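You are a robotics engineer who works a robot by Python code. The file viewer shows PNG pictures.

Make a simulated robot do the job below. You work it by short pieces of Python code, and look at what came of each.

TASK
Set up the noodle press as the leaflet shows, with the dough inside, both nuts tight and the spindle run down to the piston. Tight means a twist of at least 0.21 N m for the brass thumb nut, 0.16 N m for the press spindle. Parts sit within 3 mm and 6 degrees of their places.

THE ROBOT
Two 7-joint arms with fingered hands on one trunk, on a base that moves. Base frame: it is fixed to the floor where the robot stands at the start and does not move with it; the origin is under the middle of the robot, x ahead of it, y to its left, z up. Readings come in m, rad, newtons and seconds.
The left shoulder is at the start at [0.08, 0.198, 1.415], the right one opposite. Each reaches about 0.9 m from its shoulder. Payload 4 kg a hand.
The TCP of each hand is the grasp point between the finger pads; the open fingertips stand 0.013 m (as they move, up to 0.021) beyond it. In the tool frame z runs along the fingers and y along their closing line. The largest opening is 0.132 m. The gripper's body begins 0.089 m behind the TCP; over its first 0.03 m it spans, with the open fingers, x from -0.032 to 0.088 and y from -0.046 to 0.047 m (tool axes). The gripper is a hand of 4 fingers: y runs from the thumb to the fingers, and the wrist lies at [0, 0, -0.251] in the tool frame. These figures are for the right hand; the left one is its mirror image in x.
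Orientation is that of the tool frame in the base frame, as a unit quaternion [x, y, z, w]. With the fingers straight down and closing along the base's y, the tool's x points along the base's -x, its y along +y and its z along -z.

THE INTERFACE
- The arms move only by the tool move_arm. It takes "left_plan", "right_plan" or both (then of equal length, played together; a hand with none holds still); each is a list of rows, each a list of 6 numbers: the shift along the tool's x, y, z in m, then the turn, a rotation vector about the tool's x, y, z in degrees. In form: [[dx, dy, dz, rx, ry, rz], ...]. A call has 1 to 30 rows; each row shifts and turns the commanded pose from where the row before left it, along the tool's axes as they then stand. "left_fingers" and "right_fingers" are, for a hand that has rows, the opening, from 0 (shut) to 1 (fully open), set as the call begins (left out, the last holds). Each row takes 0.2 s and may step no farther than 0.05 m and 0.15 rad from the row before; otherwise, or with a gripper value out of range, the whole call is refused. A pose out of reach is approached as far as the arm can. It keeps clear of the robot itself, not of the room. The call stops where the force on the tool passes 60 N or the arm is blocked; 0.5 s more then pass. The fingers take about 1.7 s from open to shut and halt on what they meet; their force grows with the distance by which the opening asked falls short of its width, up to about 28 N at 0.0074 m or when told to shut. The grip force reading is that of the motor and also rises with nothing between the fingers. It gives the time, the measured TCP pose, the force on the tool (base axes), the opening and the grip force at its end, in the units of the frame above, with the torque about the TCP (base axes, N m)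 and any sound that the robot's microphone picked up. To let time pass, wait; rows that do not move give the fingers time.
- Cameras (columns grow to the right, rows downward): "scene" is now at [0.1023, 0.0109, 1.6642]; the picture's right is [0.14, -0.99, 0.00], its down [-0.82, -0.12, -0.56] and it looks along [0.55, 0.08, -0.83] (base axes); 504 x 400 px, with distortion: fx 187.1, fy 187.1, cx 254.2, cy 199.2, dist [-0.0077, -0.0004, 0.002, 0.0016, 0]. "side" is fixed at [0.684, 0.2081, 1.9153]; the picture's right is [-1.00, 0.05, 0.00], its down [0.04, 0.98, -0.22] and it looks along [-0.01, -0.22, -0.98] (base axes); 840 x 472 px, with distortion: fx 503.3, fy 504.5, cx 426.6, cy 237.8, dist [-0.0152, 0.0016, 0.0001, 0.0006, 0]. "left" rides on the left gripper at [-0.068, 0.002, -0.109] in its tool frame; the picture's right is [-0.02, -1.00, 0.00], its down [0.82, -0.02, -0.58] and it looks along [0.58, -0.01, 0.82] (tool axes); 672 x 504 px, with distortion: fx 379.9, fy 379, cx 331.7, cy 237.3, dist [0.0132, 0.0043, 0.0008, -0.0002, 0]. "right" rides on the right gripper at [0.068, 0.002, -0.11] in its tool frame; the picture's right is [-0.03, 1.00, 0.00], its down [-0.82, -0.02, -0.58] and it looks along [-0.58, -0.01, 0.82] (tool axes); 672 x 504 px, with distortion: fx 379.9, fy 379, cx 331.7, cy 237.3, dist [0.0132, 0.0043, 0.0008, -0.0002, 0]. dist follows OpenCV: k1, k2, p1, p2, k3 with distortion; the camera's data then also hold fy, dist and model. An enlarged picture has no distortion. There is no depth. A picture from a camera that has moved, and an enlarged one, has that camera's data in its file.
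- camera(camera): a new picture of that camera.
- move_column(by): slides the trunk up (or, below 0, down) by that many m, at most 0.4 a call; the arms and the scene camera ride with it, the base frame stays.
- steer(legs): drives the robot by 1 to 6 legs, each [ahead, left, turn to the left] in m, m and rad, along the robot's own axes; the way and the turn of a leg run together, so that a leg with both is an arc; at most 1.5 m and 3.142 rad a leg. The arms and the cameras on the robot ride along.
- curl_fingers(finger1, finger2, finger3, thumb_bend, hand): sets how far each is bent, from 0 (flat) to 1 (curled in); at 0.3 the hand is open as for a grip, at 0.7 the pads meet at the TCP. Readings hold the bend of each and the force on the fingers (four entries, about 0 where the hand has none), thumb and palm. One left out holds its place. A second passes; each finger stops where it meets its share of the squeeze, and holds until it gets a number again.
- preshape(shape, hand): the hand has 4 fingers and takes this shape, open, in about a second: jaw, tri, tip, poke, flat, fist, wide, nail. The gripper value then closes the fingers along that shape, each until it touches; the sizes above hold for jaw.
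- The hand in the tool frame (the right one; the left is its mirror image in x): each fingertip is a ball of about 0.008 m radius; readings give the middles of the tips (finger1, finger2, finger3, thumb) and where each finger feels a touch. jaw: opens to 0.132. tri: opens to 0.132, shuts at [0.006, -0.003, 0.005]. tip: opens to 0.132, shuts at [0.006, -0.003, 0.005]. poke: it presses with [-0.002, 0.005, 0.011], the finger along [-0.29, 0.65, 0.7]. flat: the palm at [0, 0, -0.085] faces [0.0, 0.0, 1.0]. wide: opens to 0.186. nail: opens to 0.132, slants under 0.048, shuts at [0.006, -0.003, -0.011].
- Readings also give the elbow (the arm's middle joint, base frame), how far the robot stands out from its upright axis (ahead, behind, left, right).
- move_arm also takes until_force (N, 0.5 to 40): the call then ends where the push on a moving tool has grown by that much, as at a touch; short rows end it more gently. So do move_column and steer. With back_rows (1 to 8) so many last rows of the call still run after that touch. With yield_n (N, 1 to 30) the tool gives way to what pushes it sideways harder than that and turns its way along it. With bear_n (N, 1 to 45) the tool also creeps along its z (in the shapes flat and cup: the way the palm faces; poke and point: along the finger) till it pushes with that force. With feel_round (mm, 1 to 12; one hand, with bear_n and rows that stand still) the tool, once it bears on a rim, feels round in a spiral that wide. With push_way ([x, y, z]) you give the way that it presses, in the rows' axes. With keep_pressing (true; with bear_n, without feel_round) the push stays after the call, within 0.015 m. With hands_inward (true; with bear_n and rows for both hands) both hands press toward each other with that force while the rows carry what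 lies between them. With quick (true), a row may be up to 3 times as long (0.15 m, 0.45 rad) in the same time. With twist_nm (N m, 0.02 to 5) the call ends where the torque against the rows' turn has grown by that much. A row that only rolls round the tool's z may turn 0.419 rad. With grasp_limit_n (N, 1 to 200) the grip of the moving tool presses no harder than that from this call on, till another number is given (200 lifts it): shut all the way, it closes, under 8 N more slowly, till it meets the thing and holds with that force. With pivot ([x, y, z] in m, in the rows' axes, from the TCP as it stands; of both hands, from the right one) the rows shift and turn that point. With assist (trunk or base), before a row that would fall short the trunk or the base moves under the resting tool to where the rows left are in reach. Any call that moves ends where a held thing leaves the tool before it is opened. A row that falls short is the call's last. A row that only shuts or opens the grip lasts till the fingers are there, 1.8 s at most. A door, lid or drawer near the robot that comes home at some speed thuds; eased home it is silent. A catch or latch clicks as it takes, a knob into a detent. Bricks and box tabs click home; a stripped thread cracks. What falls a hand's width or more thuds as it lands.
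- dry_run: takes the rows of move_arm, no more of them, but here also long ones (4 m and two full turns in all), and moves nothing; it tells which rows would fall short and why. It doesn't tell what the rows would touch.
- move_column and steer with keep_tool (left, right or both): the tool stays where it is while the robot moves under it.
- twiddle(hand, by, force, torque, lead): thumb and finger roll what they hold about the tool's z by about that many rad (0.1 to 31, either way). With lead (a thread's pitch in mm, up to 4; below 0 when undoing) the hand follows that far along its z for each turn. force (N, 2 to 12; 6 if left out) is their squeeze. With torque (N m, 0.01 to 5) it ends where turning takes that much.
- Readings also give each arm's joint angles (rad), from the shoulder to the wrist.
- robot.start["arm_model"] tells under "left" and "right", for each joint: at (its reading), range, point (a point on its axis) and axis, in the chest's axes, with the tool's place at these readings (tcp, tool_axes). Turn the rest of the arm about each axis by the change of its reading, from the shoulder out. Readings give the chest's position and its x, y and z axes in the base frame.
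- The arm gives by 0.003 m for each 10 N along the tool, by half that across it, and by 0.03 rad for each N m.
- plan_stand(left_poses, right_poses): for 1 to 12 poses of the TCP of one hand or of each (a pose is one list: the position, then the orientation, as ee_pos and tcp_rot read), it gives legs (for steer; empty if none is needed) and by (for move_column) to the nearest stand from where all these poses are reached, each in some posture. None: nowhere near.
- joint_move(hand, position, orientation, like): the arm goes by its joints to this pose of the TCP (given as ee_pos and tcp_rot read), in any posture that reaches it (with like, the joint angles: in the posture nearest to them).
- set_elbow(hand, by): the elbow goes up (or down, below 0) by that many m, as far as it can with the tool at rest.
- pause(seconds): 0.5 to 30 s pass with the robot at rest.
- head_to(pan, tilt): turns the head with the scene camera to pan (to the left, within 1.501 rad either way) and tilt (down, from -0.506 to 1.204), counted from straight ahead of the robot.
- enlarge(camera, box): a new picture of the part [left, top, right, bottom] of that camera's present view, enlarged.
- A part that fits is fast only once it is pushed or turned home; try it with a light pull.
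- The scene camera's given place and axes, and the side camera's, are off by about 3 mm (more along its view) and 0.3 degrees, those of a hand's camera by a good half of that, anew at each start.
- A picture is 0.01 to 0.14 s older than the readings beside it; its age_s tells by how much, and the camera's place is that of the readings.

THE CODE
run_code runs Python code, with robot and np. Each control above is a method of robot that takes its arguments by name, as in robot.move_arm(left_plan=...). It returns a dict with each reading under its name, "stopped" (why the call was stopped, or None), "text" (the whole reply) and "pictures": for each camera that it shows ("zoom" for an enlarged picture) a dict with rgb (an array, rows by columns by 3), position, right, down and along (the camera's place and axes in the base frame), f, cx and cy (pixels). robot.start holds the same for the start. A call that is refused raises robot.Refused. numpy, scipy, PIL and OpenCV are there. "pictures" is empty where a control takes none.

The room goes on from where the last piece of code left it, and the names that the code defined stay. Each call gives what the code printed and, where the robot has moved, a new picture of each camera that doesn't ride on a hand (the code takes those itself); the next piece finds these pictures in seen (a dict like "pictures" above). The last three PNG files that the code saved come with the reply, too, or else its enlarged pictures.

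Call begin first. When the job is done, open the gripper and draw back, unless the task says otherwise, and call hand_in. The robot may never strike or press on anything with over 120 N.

Request:
begin()

```text
The code runs in /workdir/runs/start0.
time: 0.0
left_ee_pos: [0.3626, 0.2821, 1.0002]
left_tcp_rot: [0.0, 1.0, 0.0, 0.0]
left_wrist_force: [0.6, 0.0, 0.6]
left_moment: [0.02, -0.01, 0.02]
left_finger_gap: 0.1319
left_grip_force: 0.0
left_shape: jaw
left_bend: [0.3, 0.3, 0.3, 0.3]
left_finger forces: [0.0, 0.0, 0.0, 0.0, 0.0, 0.0]
left_fingertips: [[-0.0187, 0.0743, 0.0048], [0.0182, 0.0741, 0.0046], [0.0184, -0.0745, 0.0051], [-0.0183, -0.074, 0.0048]]
left_joint angles: [0.29, -0.7, 1.183, 1.527, 1.141, -2.691, 2.423]
left_elbow: [0.0825, 0.1989, 1.1535]
right_ee_pos: [0.3866, -0.0455, 0.9994]
right_tcp_rot: [0.0, 1.0, 0.0, 0.001]
right_wrist_force: [0.4, 0.1, -0.8]
right_moment: [-0.02, 0.03, 0.02]
right_finger_gap: 0.1317
right_grip_force: 0.0
right_shape: jaw
right_bend: [0.3, 0.3, 0.3, 0.3]
right_finger forces: [0.0, 0.1, 0.0, 0.0, 0.0, 0.0]
right_fingertips: [[0.0182, 0.0741, 0.0046], [-0.0177, 0.074, 0.0049], [-0.0176, -0.0735, 0.0052], [0.0179, -0.0743, 0.0046]]
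right_joint angles: [-0.461, -0.431, 1.019, 1.463, 1.881, 2.822, 0.771]
right_elbow: [0.1267, -0.1729, 1.1426]
trunk travel left (down, up): [-0.824, 0.016]
robot x, y, heading: [0.0014, -0.0009, 0.001]
stands out: [0.457, 0.275, 0.365, 0.304]
chest position: [0.0014, 0.0014, 1.4148]
chest axes: [[1.0, 0.0, -0.0011], [0.0, 1.0, -0.0004], [0.0011, 0.0004, 1.0]]
head pan, tilt: [0.143, 0.976]
at 0 s; pictures: scene, side
```

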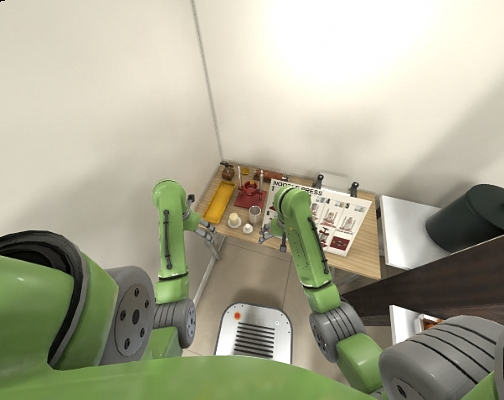

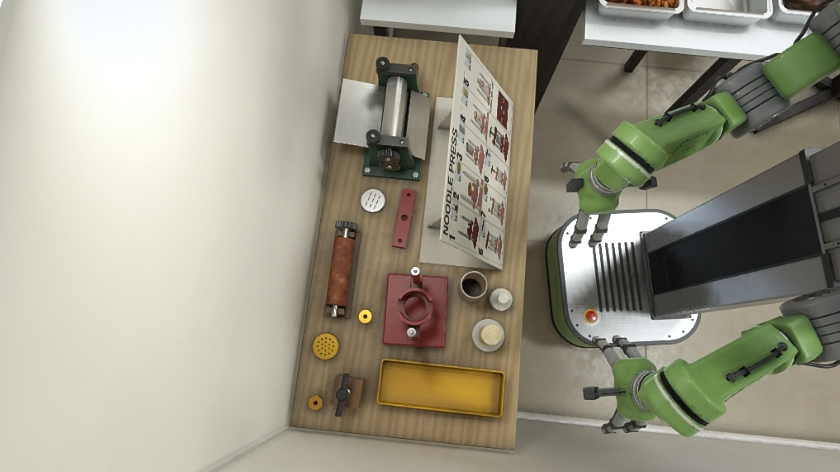

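```python
import json
print(robot.start.keys())
from PIL import Image
def save(p,name):
    Image.fromarray(p['rgb'] if isinstance(p,dict) else p).save(name)
r=robot.enlarge(camera='scene',box=[255,165,385,268]); save(r['pictures']['zoom'],'a.png')
r=robot.enlarge(camera='side',box=[280,230,540,450]); save(r['pictures']['zoom'],'b.png')
r=robot.enlarge(camera='side',box=[320,30,540,280]); save(r['pictures']['zoom'],'c.png')
print({k:(v if k!='rgb' else v.shape) for k,v in r['pictures']['zoom'].items()})
print(robot.start['arm_model'])
```

```text
dict_keys(['stopped', 'text', 'time', 'left_ee_pos', 'left_tcp_rot', 'left_wrist_force', 'left_moment', 'left_finger_gap', 'left_grip_force', 'left_shape', 'left_bend', 'left_finger forces', 'left_fingertips', 'left_joint angles', 'left_elbow', 'right_ee_pos', 'right_tcp_rot', 'right_wrist_force', 'right_moment', 'right_finger_gap', 'right_grip_force', 'right_shape', 'right_bend', 'right_finger forces', 'right_fingertips', 'right_joint angles', 'right_elbow', 'trunk travel left (down, up)', 'robot x, y, heading', 'stands out', 'chest position', 'chest axes', 'head pan, tilt', 'pictures', 'arm_model'])
{'position': array([0.684 , 0.2081, 1.9153]), 'right': array([-0.9989,  0.046 ,  0.    ]), 'down': array([ 0.0449,  0.9754, -0.2157]), 'along': array([-0.0099, -0.2155, -0.9765]), 'f': 954.8, 'cx': 413.6, 'cy': 394.6, 'age_s': 0.102, 'rgb': (475, 840, 3)}
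{'left': {'at': [0.28955, -0.69953, 1.18298, 1.52751, 1.14127, -2.69112, 2.42199], 'range': [[-1.8675, 1.8675], [-1.15192, 2.16421], [-0.45379, 1.65806], [0.03491, 2.56563], [-2.86234, 2.86234], [-2.86234, 2.86234], [-3.00197, 3.00197]], 'point': [[0.0783, 0.1969, 0.1004], [0.0784, 0.1969, 0.0003], [-0.0251, 0.1661, -0.1283], [0.0804, 0.1976, -0.2601], [0.1798, 0.2272, -0.251], [0.3596, 0.2807, -0.1623], [0.3598, 0.2808, -0.2323]], 'axis': [[-0.0011, -0.0004, 1.0], [0.2855, -0.9584, -0.0001], [0.2855, -0.9584, -0.0001], [0.2855, -0.9584, -0.0001], [-0.8665, -0.2581, -0.4273], [-0.6528, -0.5707, 0.4981], [-0.0026, -0.0008, 1.0]], 'slides': [False, False, False, False, False, False, False], 'tcp': [0.3602, 0.2809, -0.4137], 'tool_axes': [[-1.0, 0.0005, -0.0026], [0.0005, 1.0, 0.0008], [0.0026, 0.0008, -1.0]]}, 'right': {'at': [-0.46007, -0.43127, 1.01962, 1.46293, 1.88199, 2.82272, 0.77126], 'range': [[-1.8675, 1.8675], [-1.15192, 2.16421], [-0.45379, 1.65806], [0.03491, 2.56563], [-2.86234, 2.86234], [-2.86234, 2.86234], [-3.00197, 3.00197]], 'point': [[0.0783, -0.1982, 0.1002], [0.0784, -0.1981, 0.0001], [0.0156, -0.2292, -0.1525], [0.1262, -0.1745, -0.272], [0.2186, -0.1286, -0.2587], [0.3834, -0.047, -0.1626], [0.3835, -0.0469, -0.2326]], 'axis': [[0.0011, 0.0004, -1.0], [0.4441, -0.896, 0.0001], [0.4441, -0.896, 0.0001], [0.4441, -0.896, 0.0001], [0.794, 0.3936, 0.4634], [0.6217, 0.6039, -0.4988], [0.0015, 0.0008, -1.0]], 'slides': [False, False, False, False, False, False, False], 'tcp': [0.3838, -0.0468, -0.4139], 'tool_axes': [[-1.0, 0.0001, -0.0015], [0.0001, 1.0, 0.0008], [0.0015, 0.0008, -1.0]]}}
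at 0 s; pictures: a.png, b.png, c.png
```

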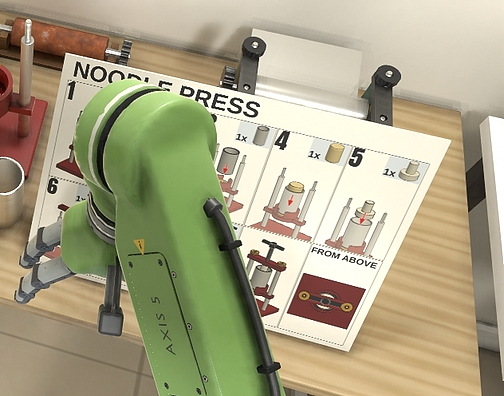

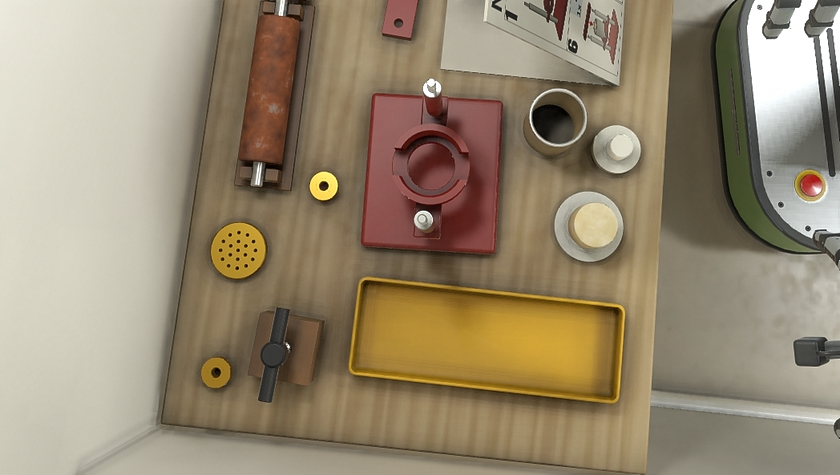

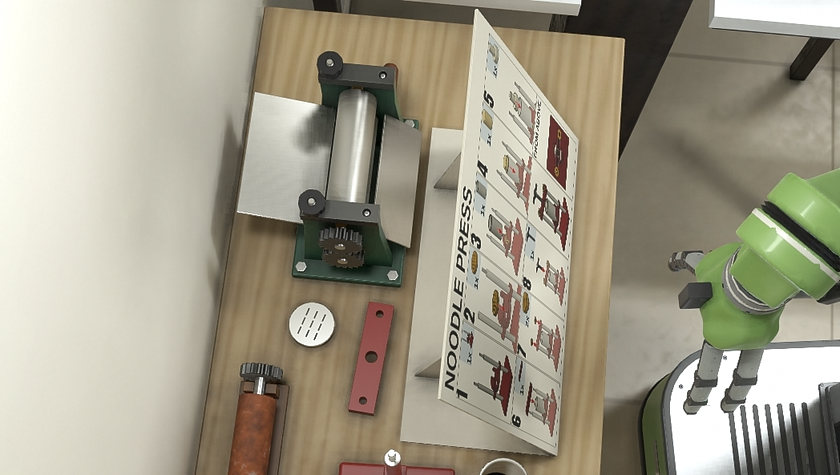

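```python
r=robot.camera(camera='right'); save(r['pictures']['right'],'a.png')
print({k:(v if k!='rgb' else v.shape) for k,v in r['pictures']['right'].items()})
r=robot.camera(camera='left'); save(r['pictures']['left'],'b.png')
print({k:(v if k!='rgb' else v.shape) for k,v in r['pictures']['left'].items()})
print(r['text'])
```

```text
{'position': array([ 0.3191, -0.0448,  1.1097]), 'right': array([ 2.540e-02,  9.997e-01, -4.000e-04]), 'down': array([ 0.8167, -0.0205,  0.5766]), 'along': array([ 0.5764, -0.015 , -0.817 ]), 'f': 379.9, 'cx': 331.7, 'cy': 237.3, 'fy': 379.0, 'dist': array([ 0.0132,  0.0043,  0.0008, -0.0002,  0.    ]), 'model': 'radial', 'age_s': 0.033, 'rgb': (504, 672, 3)}
{'position': array([0.4304, 0.2838, 1.1094]), 'right': array([ 0.0231, -0.9997,  0.0014]), 'down': array([-0.8167, -0.018 ,  0.5767]), 'along': array([-0.5765, -0.0145, -0.817 ]), 'f': 379.9, 'cx': 331.7, 'cy': 237.3, 'fy': 379.0, 'dist': array([ 0.0132,  0.0043,  0.0008, -0.0002,  0.    ]), 'model': 'radial', 'age_s': 0.032, 'rgb': (504, 672, 3)}
taken
at 0 s; pictures: a.png, b.png
```

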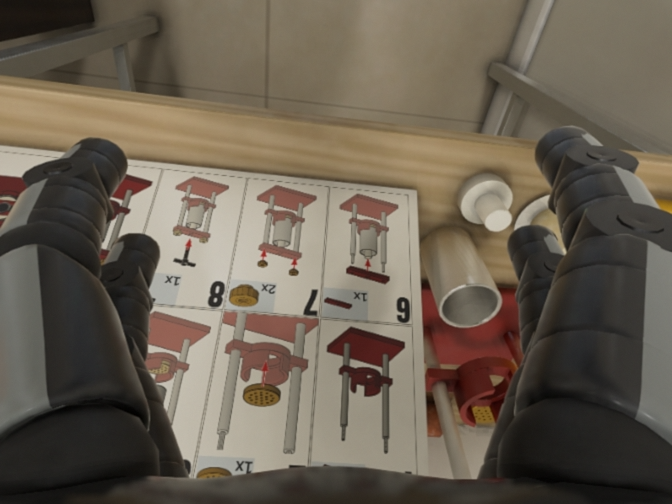

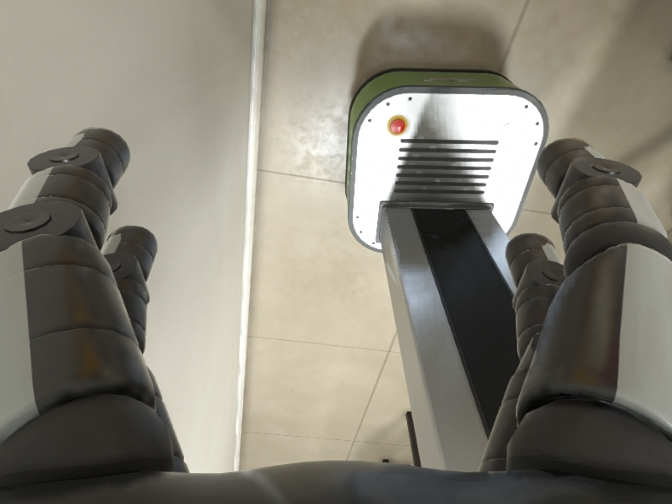

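```python
import cv2
from scipy.spatial.transform import Rotation as Rot
np.set_printoptions(precision=4,suppress=True,linewidth=160)
def ray(p,u,v):
    fy=p.get('fy',p['f'])
    if 'dist' in p:
        K=np.array([[p['f'],0,p['cx']],[0,fy,p['cy']],[0,0,1]])
        x,y=cv2.undistortPoints(np.array([[[u,v]]],float),K,np.array(p['dist'],float))[0,0]
    else: x,y=(u-p['cx'])/p['f'],(v-p['cy'])/fy
    d=np.array(p['right'])*x+np.array(p['down'])*y+np.array(p['along'])
    return np.array(p['position'],float),d/np.linalg.norm(d)
def onz(p,u,v,z):
    o,d=ray(p,u,v); return o+d*(z-o[2])/d[2]
def proj(p,X):
    X=np.atleast_2d(np.array(X,float))-p['position']
    c=np.stack([X@p['right'],X@p['down'],X@p['along']],1)
    fy=p.get('fy',p['f'])
    K=np.array([[p['f'],0,p['cx']],[0,fy,p['cy']],[0,0,1]])
    return cv2.projectPoints(c,np.zeros(3),np.zeros(3),K,np.array(p.get('dist',np.zeros(5)),float))[0][:,0].squeeze()
def tri(*obs):
    A=np.zeros((3,3));b=np.zeros(3);R=[]
    for p,u,v in obs:
        o,d=ray(p,u,v);M=np.eye(3)-np.outer(d,d);A+=M;b+=M@o;R.append((M,o))
    X=np.linalg.solve(A,b)
    return X,[round(float(np.linalg.norm(M@(X-o))),4) for M,o in R]
def zoom(cam,box,name=None):
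    p=robot.enlarge(camera=cam,box=[int(b) for b in box])['pictures']['zoom']
    if name: save(p,name)
    return p
def cam(c,name=None):
    p=robot.camera(camera=c)['pictures'][c]
    if name: save(p,name)
    return p
S0=zoom('scene',[195,150,285,245],'a.png')
D0=zoom('side',[280,230,540,450])
D1=zoom('side',[360,250,530,370],'b.png')
```

```text
at 0 s; pictures: a.png, b.png
```

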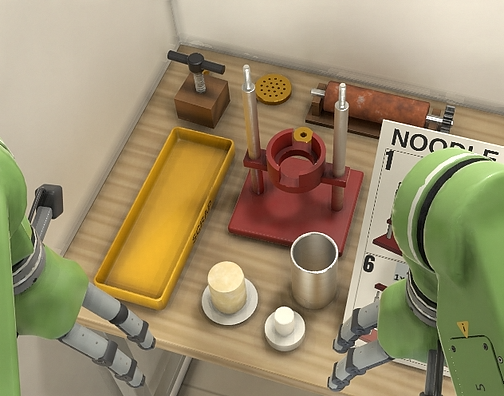

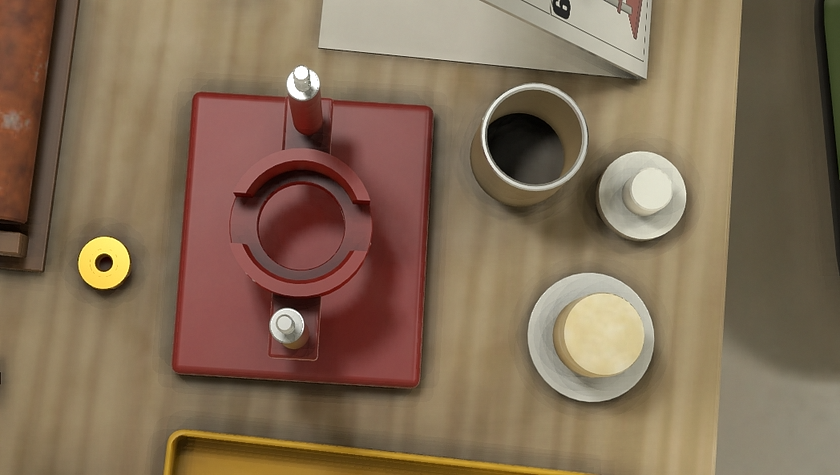

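```python
print('die',tri((S0,273,87),(D0,238,250)))
print('nut1',tri((S0,303,134),(D0,323,185)))
print('postL top',tri((S0,247,66),(D1,285,323)))
print('postR top',tri((S0,343,84),(D1,301,72)))
print('barrel top',tri((S0,314,253),(D1,535,136)))
print('piston top',tri((S0,284,315),(D1,651,189)))
print('dough top',tri((S0,225,275),(D1,604,334)))
print('spindle top',tri((S0,195,56),(D0,274,353)))
print('table corner',tri((S0,180,45),(D0,160,424)))
print('base corner',tri((S0,229,227),(D1,418,385)))
print('base corner',tri((S0,342,250),(D1,433,107)))
sd=robot.start['pictures']['side']
for uv in [(348,34),(537,49),(516,449),(291,427),(460,35),(440,238),(502,269),(513,100)]:
    print(uv,onz(sd,*uv,0.75))
```

```text
die (array([0.9099, 0.1894, 0.7679]), [0.0022, 0.0022])
nut1 (array([0.8198, 0.1279, 0.7733]), [0.0014, 0.0014])
postL top (array([0.7109, 0.1749, 1.019 ]), [0.0024, 0.0024])
postR top (array([0.6991, 0.0631, 1.0189]), [0.0022, 0.0022])
barrel top (array([0.5774, 0.0773, 0.8482]), [0.0014, 0.0014])
piston top (array([0.5106, 0.1045, 0.8053]), [0.0014, 0.0014])
dough top (array([0.545 , 0.183 , 0.8239]), [0.0012, 0.0012])
spindle top (array([0.8558, 0.2861, 0.875 ]), [0.0013, 0.0013])
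table corner (array([0.9918, 0.3584, 0.7544]), [0.0018, 0.0018])
base corner (array([0.645 , 0.2041, 0.7729]), [0.0023, 0.0023])
base corner (array([0.6281, 0.048 , 0.7774]), [0.0026, 0.0026])
(348, 34) [ 0.8524 -0.6019  0.75  ]
(537, 49) [ 0.3635 -0.5354  0.75  ]
(516, 449) [0.4996 0.4289 0.75  ]
(291, 427) [0.9894 0.3614 0.75  ]
(460, 35) [ 0.5604 -0.5851  0.75  ]
(440, 238) [ 0.6405 -0.0471  0.75  ]
(502, 269) [0.4994 0.0335 0.75  ]
(513, 100) [ 0.4378 -0.3944  0.75  ]
at 0 s; pictures: none, as the robot has not moved
```

```python
ST=dict(robot.start)
def upd(r):
    for k,v in r.items():
        if k!='pictures': ST[k]=v
    return r
def pose(h): return np.array(ST[h+'_ee_pos'],float),Rot.from_quat(ST[h+'_tcp_rot'])
def down(yaw):  # fingers down; yaw=0: tool x=-X, y=+Y
    return Rot.from_euler('z',yaw,degrees=True)*Rot.from_quat([0,1,0,0])
def rows_to(p0,R0,p1,R1,step=0.03,ang=0.12,nmin=1):
    p1=np.array(p1,float)
    rv=(R0.inv()*R1).as_rotvec()
    n=int(max(nmin,np.ceil(np.linalg.norm(p1-p0)/step-1e-9),np.ceil(np.linalg.norm(rv)/ang-1e-9)))
    rows=[];R=R0
    for i in range(n):
        d=R.inv().apply((p1-p0)/n)
        rows.append([float(x) for x in list(d)+list(np.degrees(rv/n))]);R=R*Rot.from_rotvec(rv/n)
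    return rows
def st(h,r=None):
    p,R=pose(h)
    m=R.as_matrix()
    yaw=np.degrees(np.arctan2(-m[0,1],m[1,1]))
    print(h,'t',ST['time'],'p',p,'yaw %.1f'%yaw,'z',m[:,2].round(3),'F',ST[h+'_wrist_force'],'M',ST[h+'_moment'],'gap',ST[h+'_finger_gap'],'grip',ST[h+'_grip_force'],'stop',ST['stopped'])
def mv(h,rows,f=None,**kw):
    r=None
    for i in range(0,len(rows),30):
        a={h+'_plan':rows[i:i+30]}
        if f is not None: a[h+'_fingers']=f
        r=upd(robot.move_arm(**a,**kw))
        if r['stopped']: break
    return r
def go(h,p=None,R=None,f=None,step=0.03,ang=0.12,quiet=False,**kw):
    p0,R0=pose(h)
    r=mv(h,rows_to(p0,R0,p0 if p is None else p,R0 if R is None else R,step,ang),f,**kw)
    if not quiet or r['stopped']: st(h)
    return r
def rel(h,d,f=None,step=0.03,quiet=False,**kw):
    p0,R0=pose(h); return go(h,p0+np.array(d),None,f,step,quiet=quiet,**kw)
def dry(h,p,R):
    p0,R0=pose(h)
    r=robot.dry_run(**{h+'_plan':rows_to(p0,R0,p,R,0.1,0.3)}); print(r['text']); return r
dry('right',[0.28,-0.28,1.02],down(0))
r=go('right',[0.28,-0.28,1.02],down(0))
print(r['text'])
print(r['pictures'].keys())
p=zoom('scene',[260,170,380,265],'a.png')
```

```text
right hand would fall short: row 3 (row 3: the arm would meet the robot's body; short by 0.068 m and 0.0 rad; no clear posture reaches the last pose from here; it does with the base -0.071 m ahead and 0.071 to the left; it does with the tool turned by [-0.262, 0.0, 0.0] rad about the base axes; with assist the robot looks for a place from which the rows are in reach)
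right fingertips at the last pose, as now bent (base frame): [[0.26, -0.207, 1.016], [0.296, -0.207, 1.016], [0.296, -0.355, 1.016], [0.26, -0.355, 1.016]]
right t 1.8 p [ 0.3054 -0.2207  1.0149] yaw 0.1 z [ 0.002  0.006 -1.   ] F [-0.3, 0.0, 1.4] M [0.01, -0.01, 0.02] gap 0.1317 grip 0.1 stop None
time: 1.8
left_ee_pos: [0.3612, 0.2821, 0.9996]
left_tcp_rot: [0.0, 1.0, 0.0, 0.0]
left_wrist_force: [0.1, 0.8, 1.2]
left_moment: [0.01, 0.01, 0.03]
left_finger_gap: 0.1319
left_grip_force: 0.1
left_shape: jaw
left_bend: [0.3, 0.3, 0.3, 0.3]
left_finger forces: [0.1, 0.0, 0.0, 0.0, 0.1, 0.1]
left_fingertips: [[-0.0187, 0.0743, 0.0048], [0.0182, 0.0741, 0.0046], [0.0184, -0.0745, 0.0051], [-0.0183, -0.074, 0.0048]]
left_joint angles: [0.29, -0.66, 1.105, 1.566, 1.143, -2.693, 2.424]
left_elbow: [0.0825, 0.1989, 1.1535]
right_ee_pos: [0.3054, -0.2207, 1.0149]
right_tcp_rot: [-0.001, 1.0, 0.003, 0.001]
right_wrist_force: [-0.3, 0.0, 1.4]
right_moment: [0.01, -0.01, 0.02]
right_finger_gap: 0.1317
right_grip_force: 0.1
right_shape: jaw
right_bend: [0.3, 0.3, 0.3, 0.3]
right_finger forces: [0.0, 0.1, 0.0, 0.1, 0.1, 0.0]
right_fingertips: [[0.0182, 0.0741, 0.0046], [-0.0177, 0.074, 0.0049], [-0.0176, -0.0735, 0.0052], [0.0179, -0.0743, 0.0046]]
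right_joint angles: [0.108, -0.99, 1.216, 1.766, 2.042, 2.649, 0.361]
right_elbow: [0.0116, -0.1884, 1.1764]
right hand out of reach, approached as far as the arm can: row 7 (row 7: the arm would meet the robot's body; short by 0.01 m and 0.0 rad)
right joints allow a turn about the tool's z of: [2.793, 0.0]
trunk travel left (down, up): [-0.824, 0.016]
robot x, y, heading: [0.0014, -0.0009, 0.001]
stands out: [0.456, 0.275, 0.365, 0.303]
chest position: [-0.0003, -0.0001, 1.4228]
chest axes: [[1.0, 0.0001, -0.0004], [-0.0001, 1.0, -0.0001], [0.0004, 0.0001, 1.0]]
head pan, tilt: [0.143, 0.976]
dict_keys([])
at 2 s; pictures: scene, side, a.png
```

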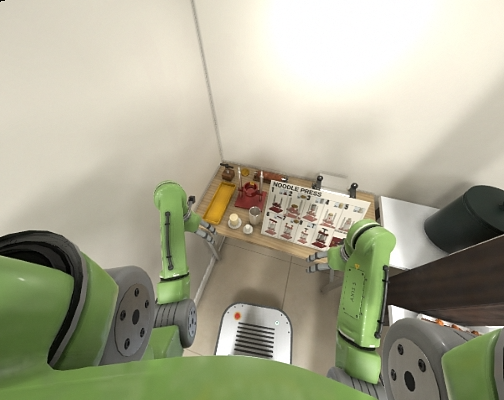

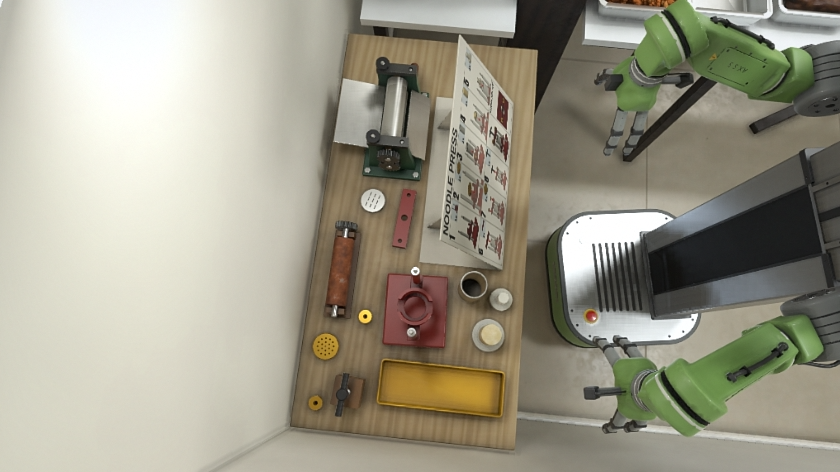

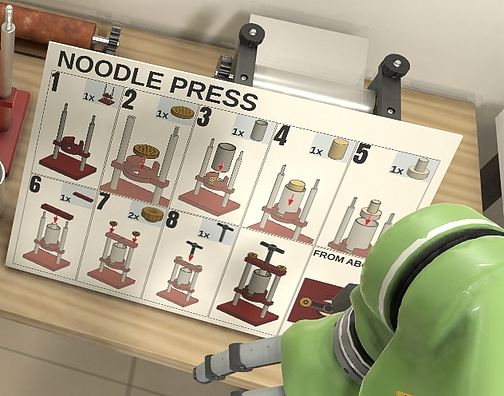

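```python
def up(p,name,k=2):
    a=p['rgb'] if isinstance(p,dict) else p
    Image.fromarray(a).resize((a.shape[1]*k,a.shape[0]*k),Image.LANCZOS).save(name)
up(zoom('scene',[262,180,322,225]),'a.png')
up(zoom('scene',[258,205,318,252]),'b.png')
up(zoom('scene',[310,190,370,238]),'c.png')
```

```text
at 2 s; pictures: a.png, b.png, c.png
```

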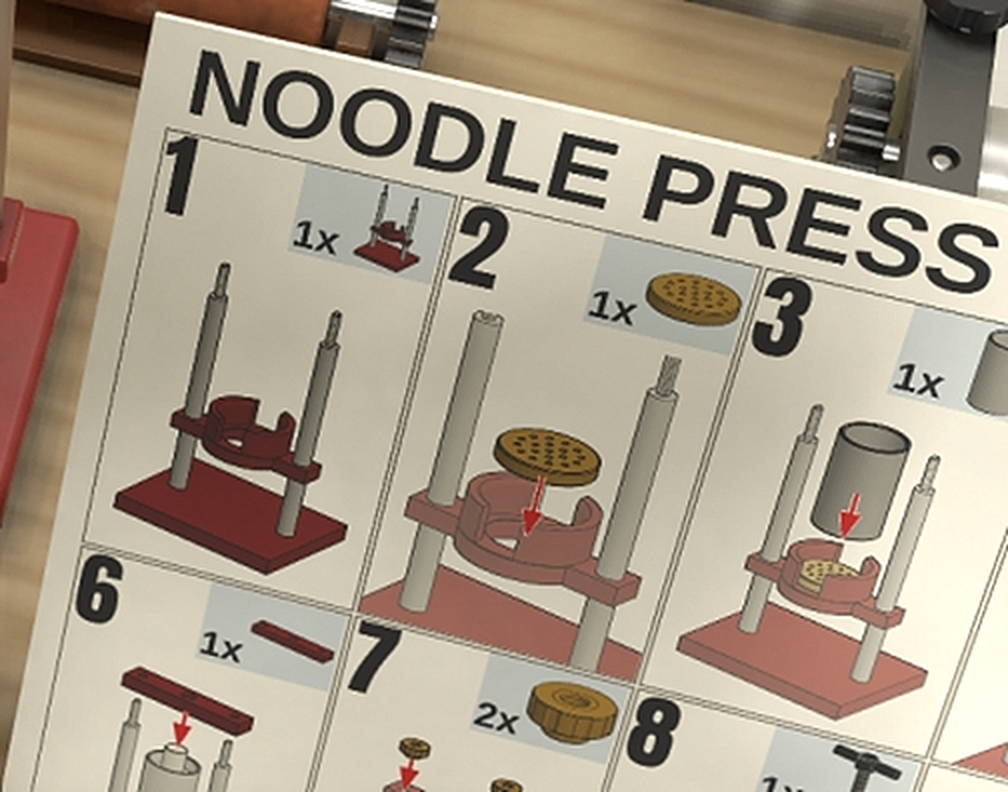

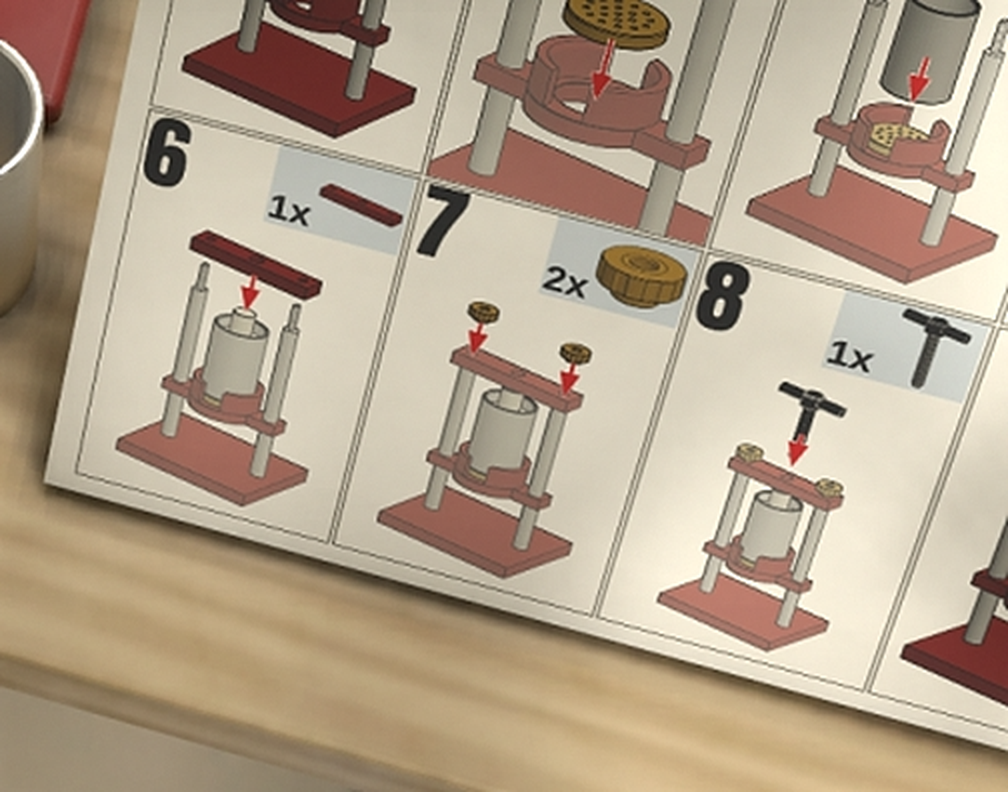

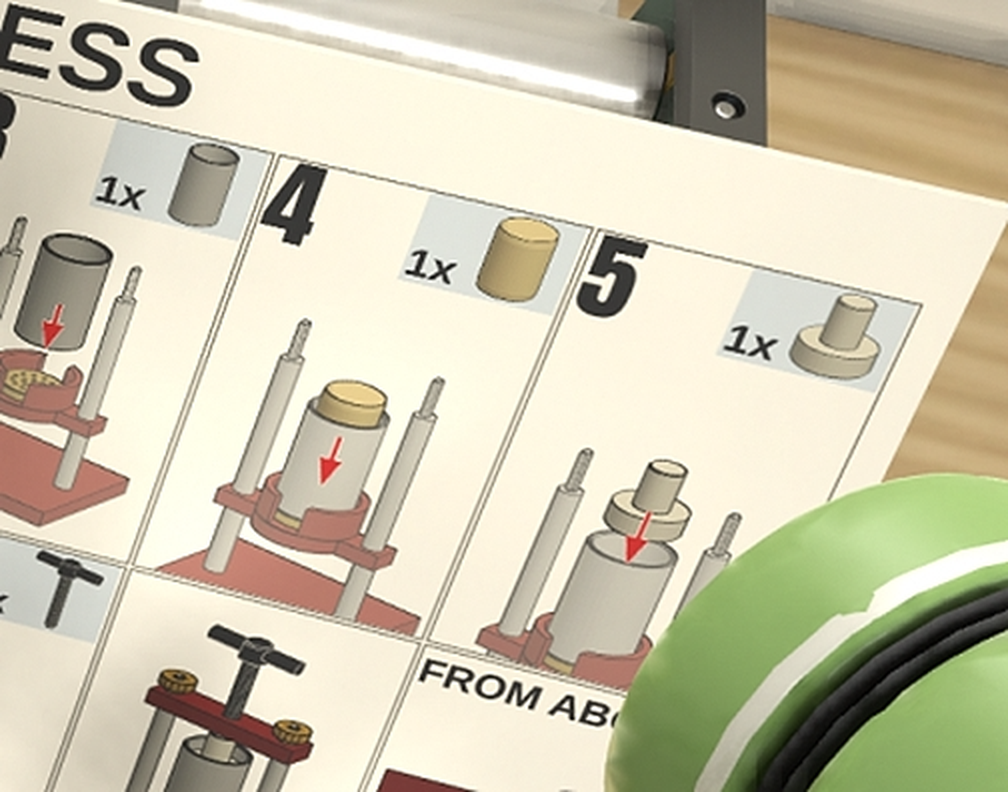

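```python
Sa=zoom('scene',[218,155,258,187]);up(Sa,'a.png')
Da=zoom('side',[290,330,430,425],'b.png')
Db=zoom('side',[330,175,470,260],'c.png')
```

```text
at 2 s; pictures: a.png, b.png, c.png
```

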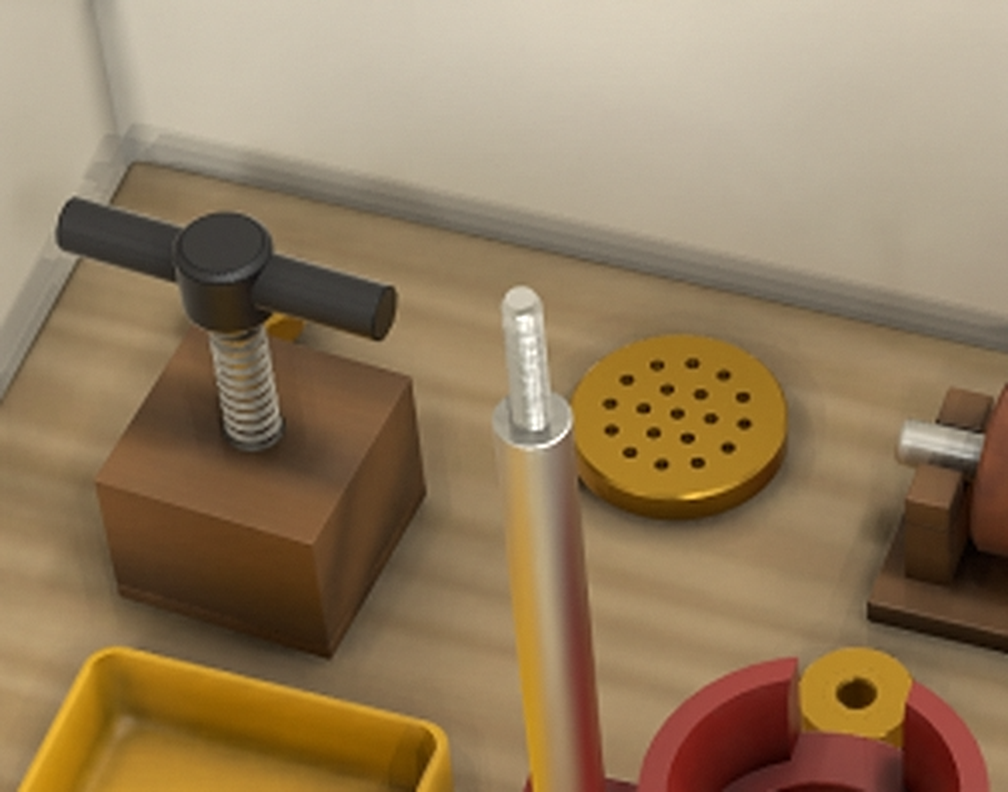

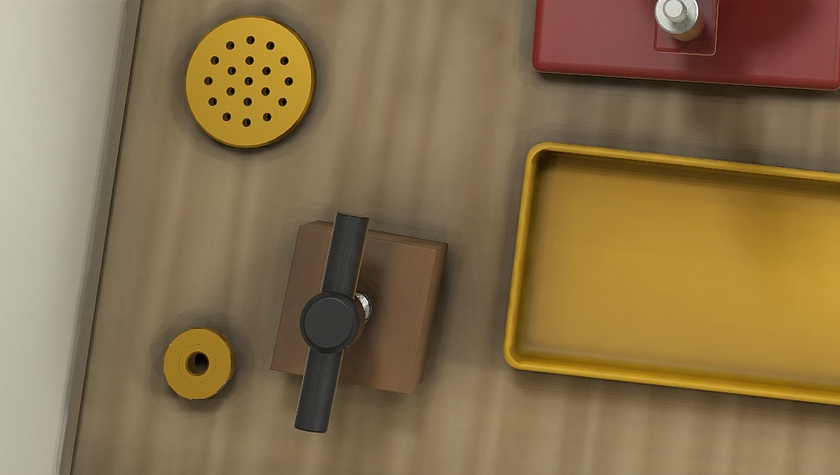

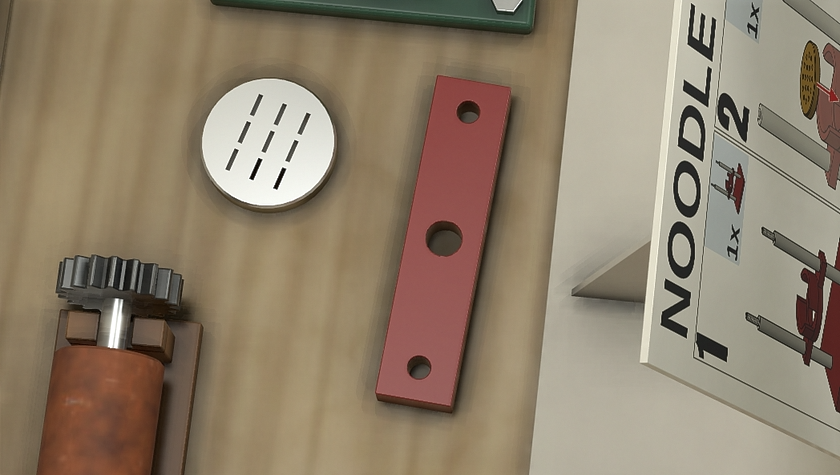

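```python
Sb=zoom('scene',[228,162,278,212]);up(Sb,'a.png')
Dc=zoom('side',[370,260,470,350],'b.png')
zoom('side',[560,320,740,450],'c.png')
print(Sb['f'],Dc['f'])
```

```text
1479.2 2656.2
at 2 s; pictures: a.png, b.png, c.png
```

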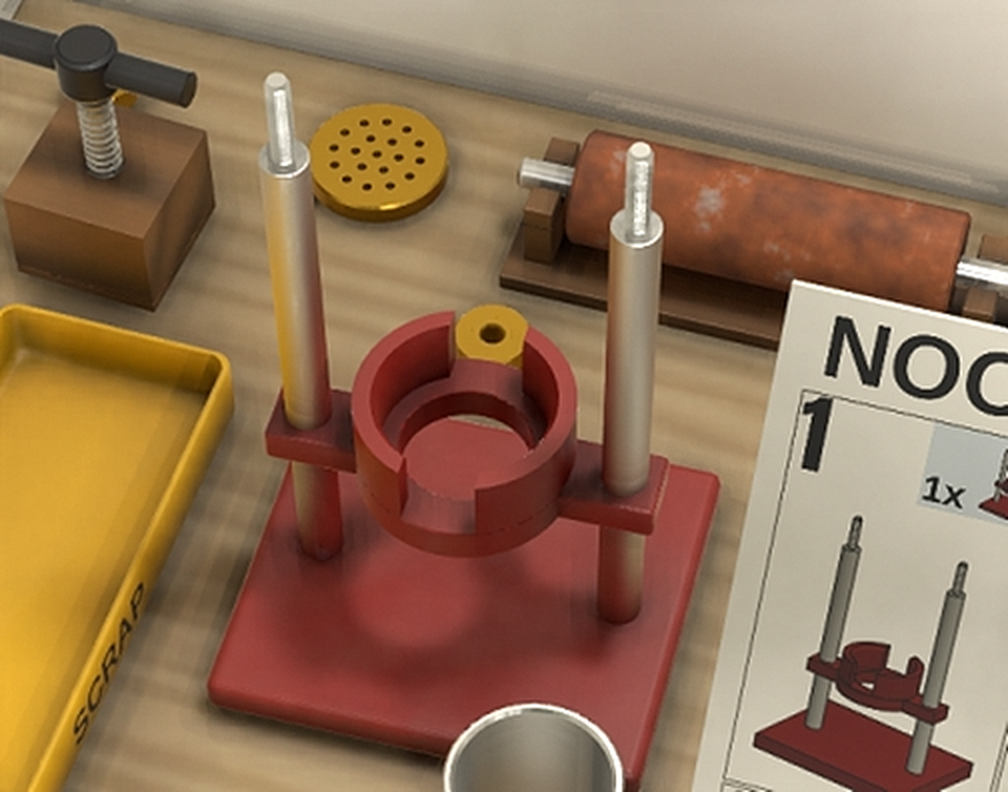

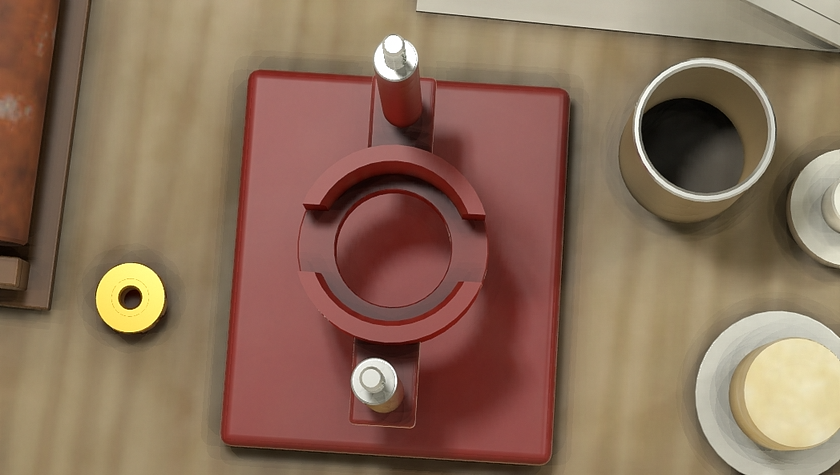

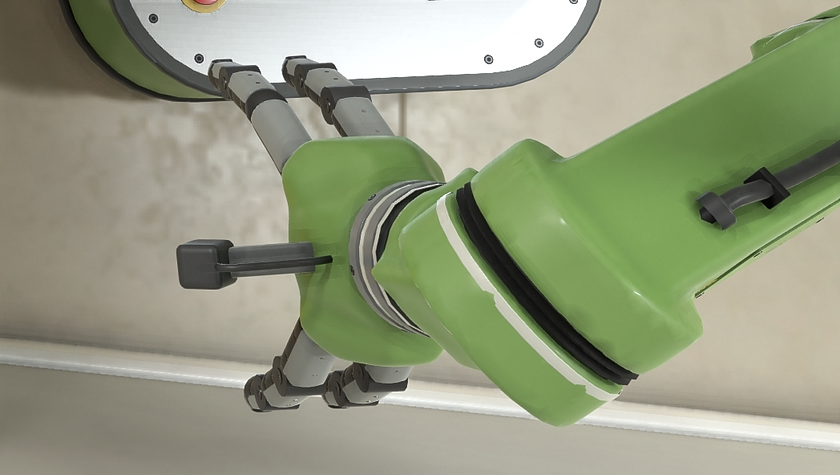

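```python
def h2(p,u,v): return (p,(u+.5)/2-.5,(v+.5)/2-.5)
print('ring back-left outer',tri(h2(Sb,455,311),(Dc,299,272)))
print('ring front-left outer',tri(h2(Sb,400,473),(Dc,481,282)))
print('seat hole centre',tri(h2(Sb,468,447),(Dc,393,248)))
print('postL top',tri(h2(Sb,276,79),(Dc,371,377)))
print('postR top',tri(h2(Sb,639,149),(Dc,393,44)))
print('postL sh',tri(h2(Sb,284,158),(Dc,374,382)))
print('postR sh',tri(h2(Sb,637,227),(Dc,396,60)))
print('nut1',tri(h2(Sb,491,333),(Dc,130,297)))
print('die',tri(h2(Sb,377,155),(Da,249,81)))
print('barrel',tri(h2(Sb,533,775),(Dc,705,130)))
print('leaflet corner',tri(h2(Sb,792,282),(Db,641,362)))
print('block corner',tri(h2(Sa,97,484),(Da,413,392)),tri(h2(Sa,314,544),(Da,447,243)))
print('hub top',tri(h2(Sa,222,244),(Da,328,321)))
print('bar ends',tri(h2(Sa,385,311),(Da,353,215)),onz(Da,311,431,0.865))
print('nut2',onz(Da,197,363,0.773))
print('table back edge',onz(Da,124,0,0.76),onz(Da,61,474,0.76))
print('bar holes',[onz(Db,*uv,0.772) for uv in [(468,112),(444,238),(419,367)]])
print('bar corners',[onz(Db,*uv,0.772) for uv in [(437,75),(511,87),(375,393),(452,405)]])
print('white die',onz(Db,268,142,0.768))
print('base front',onz(sd,547,270,0.2),onz(sd,560,270,0.3))
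save(cam('scene'),'a.png')
up(zoom('scene',[170,100,330,260]),'b.png')
```

```text
ring back-left outer (array([0.7413, 0.1288, 0.8805]), [0.0021, 0.0021])
ring front-left outer (array([0.6712, 0.136 , 0.8793]), [0.0019, 0.0019])
seat hole centre (array([0.7052, 0.119 , 0.852 ]), [0.002, 0.002])
postL top (array([0.7109, 0.1754, 1.0191]), [0.0015, 0.0015])
postR top (array([0.699 , 0.0637, 1.0182]), [0.0017, 0.0017])
postL sh (array([0.711 , 0.1756, 0.9838]), [0.0018, 0.0018])
postR sh (array([0.6988, 0.0636, 0.9833]), [0.0021, 0.0021])
nut1 (array([0.8193, 0.1284, 0.7733]), [0.0016, 0.0016])
die (array([0.9098, 0.1897, 0.7674]), [0.002, 0.002])
barrel (array([0.578 , 0.0779, 0.8526]), [0.0018, 0.0018])
leaflet corner (array([0.652, 0.014, 1.021]), [0.0017, 0.0017])
block corner (array([0.8337, 0.3222, 0.8037]), [0.0019, 0.0019]) (array([0.8173, 0.2621, 0.8097]), [0.0015, 0.0015])
hub top (array([0.8585, 0.2873, 0.8681]), [0.0014, 0.0014])
bar ends (array([0.8493, 0.2465, 0.8606]), [0.0019, 0.0019]) [0.8657 0.3305 0.865 ]
nut2 [0.931  0.3108 0.773 ]
table back edge [0.9672 0.1529 0.76  ] [0.993  0.3556 0.76  ]
bar holes [array([ 0.7103, -0.1496,  0.772 ]), array([ 0.7225, -0.0949,  0.772 ]), array([ 0.7349, -0.0401,  0.772 ])]
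bar corners [array([ 0.7229, -0.1666,  0.772 ]), array([ 0.6917, -0.1599,  0.772 ]), array([ 0.7535, -0.0299,  0.772 ]), array([ 0.7218, -0.0233,  0.772 ])]
white die [ 0.7957 -0.1415  0.768 ]
base front [ 0.2577 -0.0382  0.2   ] [ 0.2404 -0.0219  0.3   ]
at 2 s; pictures: a.png, b.png
```

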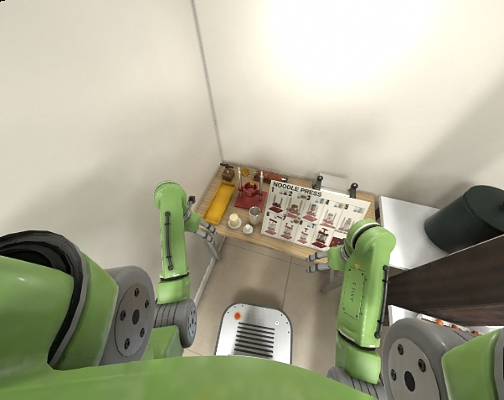

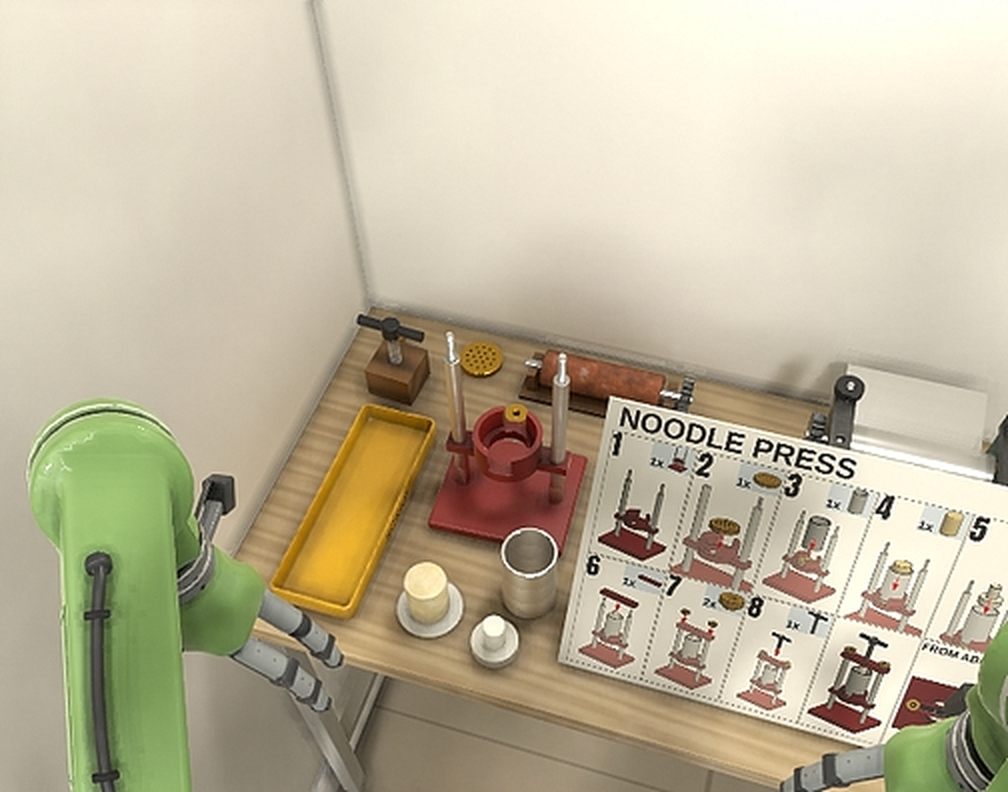

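```python
Z=[[0,0,0,0,0,0]]
def fing(h,f,**kw):
    r=mv(h,Z,f,**kw); return r
def tips(h): print(ST[h+'_shape'],'gap',ST[h+'_finger_gap'],'bend',ST[h+'_bend'],'tips',ST[h+'_fingertips'],'ff',ST[h+'_finger forces'])
ims=[]
for sh in ['tip','nail','tri','jaw']:
    upd(robot.preshape(shape=sh,hand='left'));tips('left')
    for f in [0.55,0.45,0.25,0.12]:
        fing('left',f);tips('left')
        if f==0.45: ims.append(cam('left')['rgb'])
save(np.vstack([np.hstack(ims[:2]),np.hstack(ims[2:])]),'a.png')
```

```text
tip gap 0.1319 bend [0.3, 0.3, 0.3, 0.3] tips [[-0.0187, 0.0743, 0.0048], [0.0182, 0.0741, 0.0046], [0.0184, -0.0745, 0.0051], [-0.0183, -0.074, 0.0048]] ff [0.1, 0.0, 0.0, 0.1, 0.1, 0.1]
tip gap 0.0708 bend [0.49, 0.49, 0.49, 0.48] tips [[-0.0178, 0.0425, 0.0049], [0.0174, 0.0429, 0.0047], [0.0181, -0.0434, 0.005], [-0.0182, -0.0431, 0.0049]] ff [0.1, 0.1, 0.0, 0.0, 0.0, 0.0]
tip gap 0.0584 bend [0.53, 0.53, 0.53, 0.52] tips [[-0.0184, 0.0373, 0.005], [0.0178, 0.0369, 0.0057], [0.0181, -0.0373, 0.0045], [-0.0173, -0.0377, 0.0049]] ff [0.1, 0.0, 0.2, 0.0, 0.0, 0.0]
tip gap 0.0282 bend [0.65, 0.65, 0.65, 0.61] tips [[-0.018, 0.0176, 0.0044], [0.0176, 0.0171, 0.0044], [0.0184, -0.0166, 0.0042], [-0.0183, -0.0196, 0.0036]] ff [0.0, 0.0, 0.1, 0.0, 0.0, 0.0]
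tip gap 0.0135 bend [0.68, 0.68, 0.68, 0.66] tips [[-0.0179, 0.0127, 0.0039], [0.0175, 0.0124, 0.0042], [0.0179, -0.0123, 0.0034], [-0.0174, -0.013, 0.0053]] ff [0.0, 0.1, 0.0, 0.0, 0.0, 0.0]
nail gap 0.1309 bend [0.31, 0.31, 0.31, 0.31] tips [[-0.0183, 0.0729, 0.0067], [0.0185, 0.0735, 0.0067], [0.0184, -0.0738, 0.0058], [-0.0183, -0.0745, 0.0055]] ff [0.1, 0.0, 0.0, 0.0, 0.0, 0.0]
nail gap 0.0718 bend [0.51, 0.52, 0.52, 0.49] tips [[-0.0182, 0.0393, 0.0046], [0.018, 0.0397, 0.005], [0.0181, -0.039, 0.005], [-0.0183, -0.0417, 0.005]] ff [0.0, 0.0, 0.0, 0.0, 0.0, 0.0]
nail gap 0.0572 bend [0.55, 0.54, 0.54, 0.41] tips [[-0.0173, 0.0363, -0.0031], [0.0185, 0.036, -0.0032], [0.0178, -0.0358, -0.0033], [-0.017, -0.0371, -0.0031]] ff [0.1, 0.0, 0.0, 0.0, 0.0, 0.1]
nail gap 0.033 bend [0.65, 0.65, 0.65, 0.49] tips [[-0.0182, 0.0237, -0.0114], [0.0179, 0.0232, -0.0111], [0.018, -0.0244, -0.0105], [-0.0181, -0.0253, -0.0117]] ff [0.0, 0.0, 0.0, 0.0, 0.0, 0.1]
nail gap 0.0148 bend [0.72, 0.72, 0.72, 0.55] tips [[-0.0183, 0.0137, -0.0111], [0.0184, 0.0128, -0.0122], [0.0181, -0.0129, -0.0113], [-0.018, -0.0157, -0.0121]] ff [0.1, 0.0, 0.1, 0.0, 0.1, 0.0]
tri gap 0.1235 bend [0.31, 0.31, 0.31, 0.33] tips [[-0.0187, 0.0721, 0.0046], [0.0181, 0.0737, 0.0053], [0.0184, -0.0729, 0.0062], [-0.0175, -0.0718, 0.0055]] ff [0.0, 0.0, 0.0, 0.0, 0.0, 0.0]
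tri gap 0.0719 bend [0.48, 0.48, 0.48, 0.48] tips [[-0.0184, 0.044, 0.0056], [0.018, 0.0443, 0.0048], [0.0175, -0.0431, 0.005], [-0.0186, -0.0431, 0.0042]] ff [0.0, 0.0, 0.0, 0.1, 0.0, 0.0]
tri gap 0.0567 bend [0.53, 0.53, 0.53, 0.52] tips [[-0.0183, 0.0364, 0.0052], [0.0186, 0.0354, 0.0051], [0.0182, -0.036, 0.0042], [-0.0173, -0.0365, 0.0049]] ff [0.1, 0.0, 0.0, 0.0, 0.1, 0.0]
tri gap 0.0333 bend [0.61, 0.61, 0.61, 0.6] tips [[-0.0174, 0.0238, 0.0047], [0.0179, 0.0244, 0.0054], [0.0171, -0.0236, 0.0052], [-0.0179, -0.0253, 0.0054]] ff [0.0, 0.1, 0.0, 0.0, 0.1, 0.1]
tri gap 0.0158 bend [0.68, 0.68, 0.68, 0.65] tips [[-0.018, 0.0131, 0.0043], [0.018, 0.0133, 0.0038], [0.0178, -0.0125, 0.0041], [-0.0184, -0.0139, 0.0048]] ff [0.1, 0.0, 0.0, 0.1, 0.1, 0.0]
jaw gap 0.1226 bend [0.31, 0.3, 0.31, 0.33] tips [[-0.0183, 0.0723, 0.0057], [0.0176, 0.0729, 0.0061], [0.018, -0.0735, 0.0058], [-0.0176, -0.074, 0.0048]] ff [0.0, 0.1, 0.0, 0.1, 0.0, 0.1]
jaw gap 0.073 bend [0.48, 0.48, 0.48, 0.48] tips [[-0.0177, 0.0436, 0.006], [0.0179, 0.0445, 0.0048], [0.018, -0.0433, 0.0055], [-0.0181, -0.044, 0.0059]] ff [0.1, 0.0, 0.1, 0.0, 0.1, 0.2]
jaw gap 0.0586 bend [0.52, 0.52, 0.52, 0.52] tips [[-0.0183, 0.0375, 0.0048], [0.0183, 0.0373, 0.0049], [0.0183, -0.0371, 0.0048], [-0.0189, -0.0383, 0.0051]] ff [0.1, 0.0, 0.0, 0.1, 0.0, 0.0]
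jaw gap 0.0316 bend [0.61, 0.6, 0.61, 0.6] tips [[-0.0183, 0.0236, 0.0048], [0.0184, 0.0245, 0.0047], [0.018, -0.0241, 0.0053], [-0.0172, -0.0246, 0.0044]] ff [0.0, 0.0, 0.0, 0.1, 0.0, 0.0]
jaw gap 0.0159 bend [0.69, 0.68, 0.68, 0.65] tips [[-0.0188, 0.0109, 0.0038], [0.0181, 0.0127, 0.0037], [0.0184, -0.0115, 0.0044], [-0.0176, -0.0142, 0.004]] ff [0.0, 0.0, 0.0, 0.0, 0.0, 0.0]
at 28 s; pictures: scene, side, a.png
```

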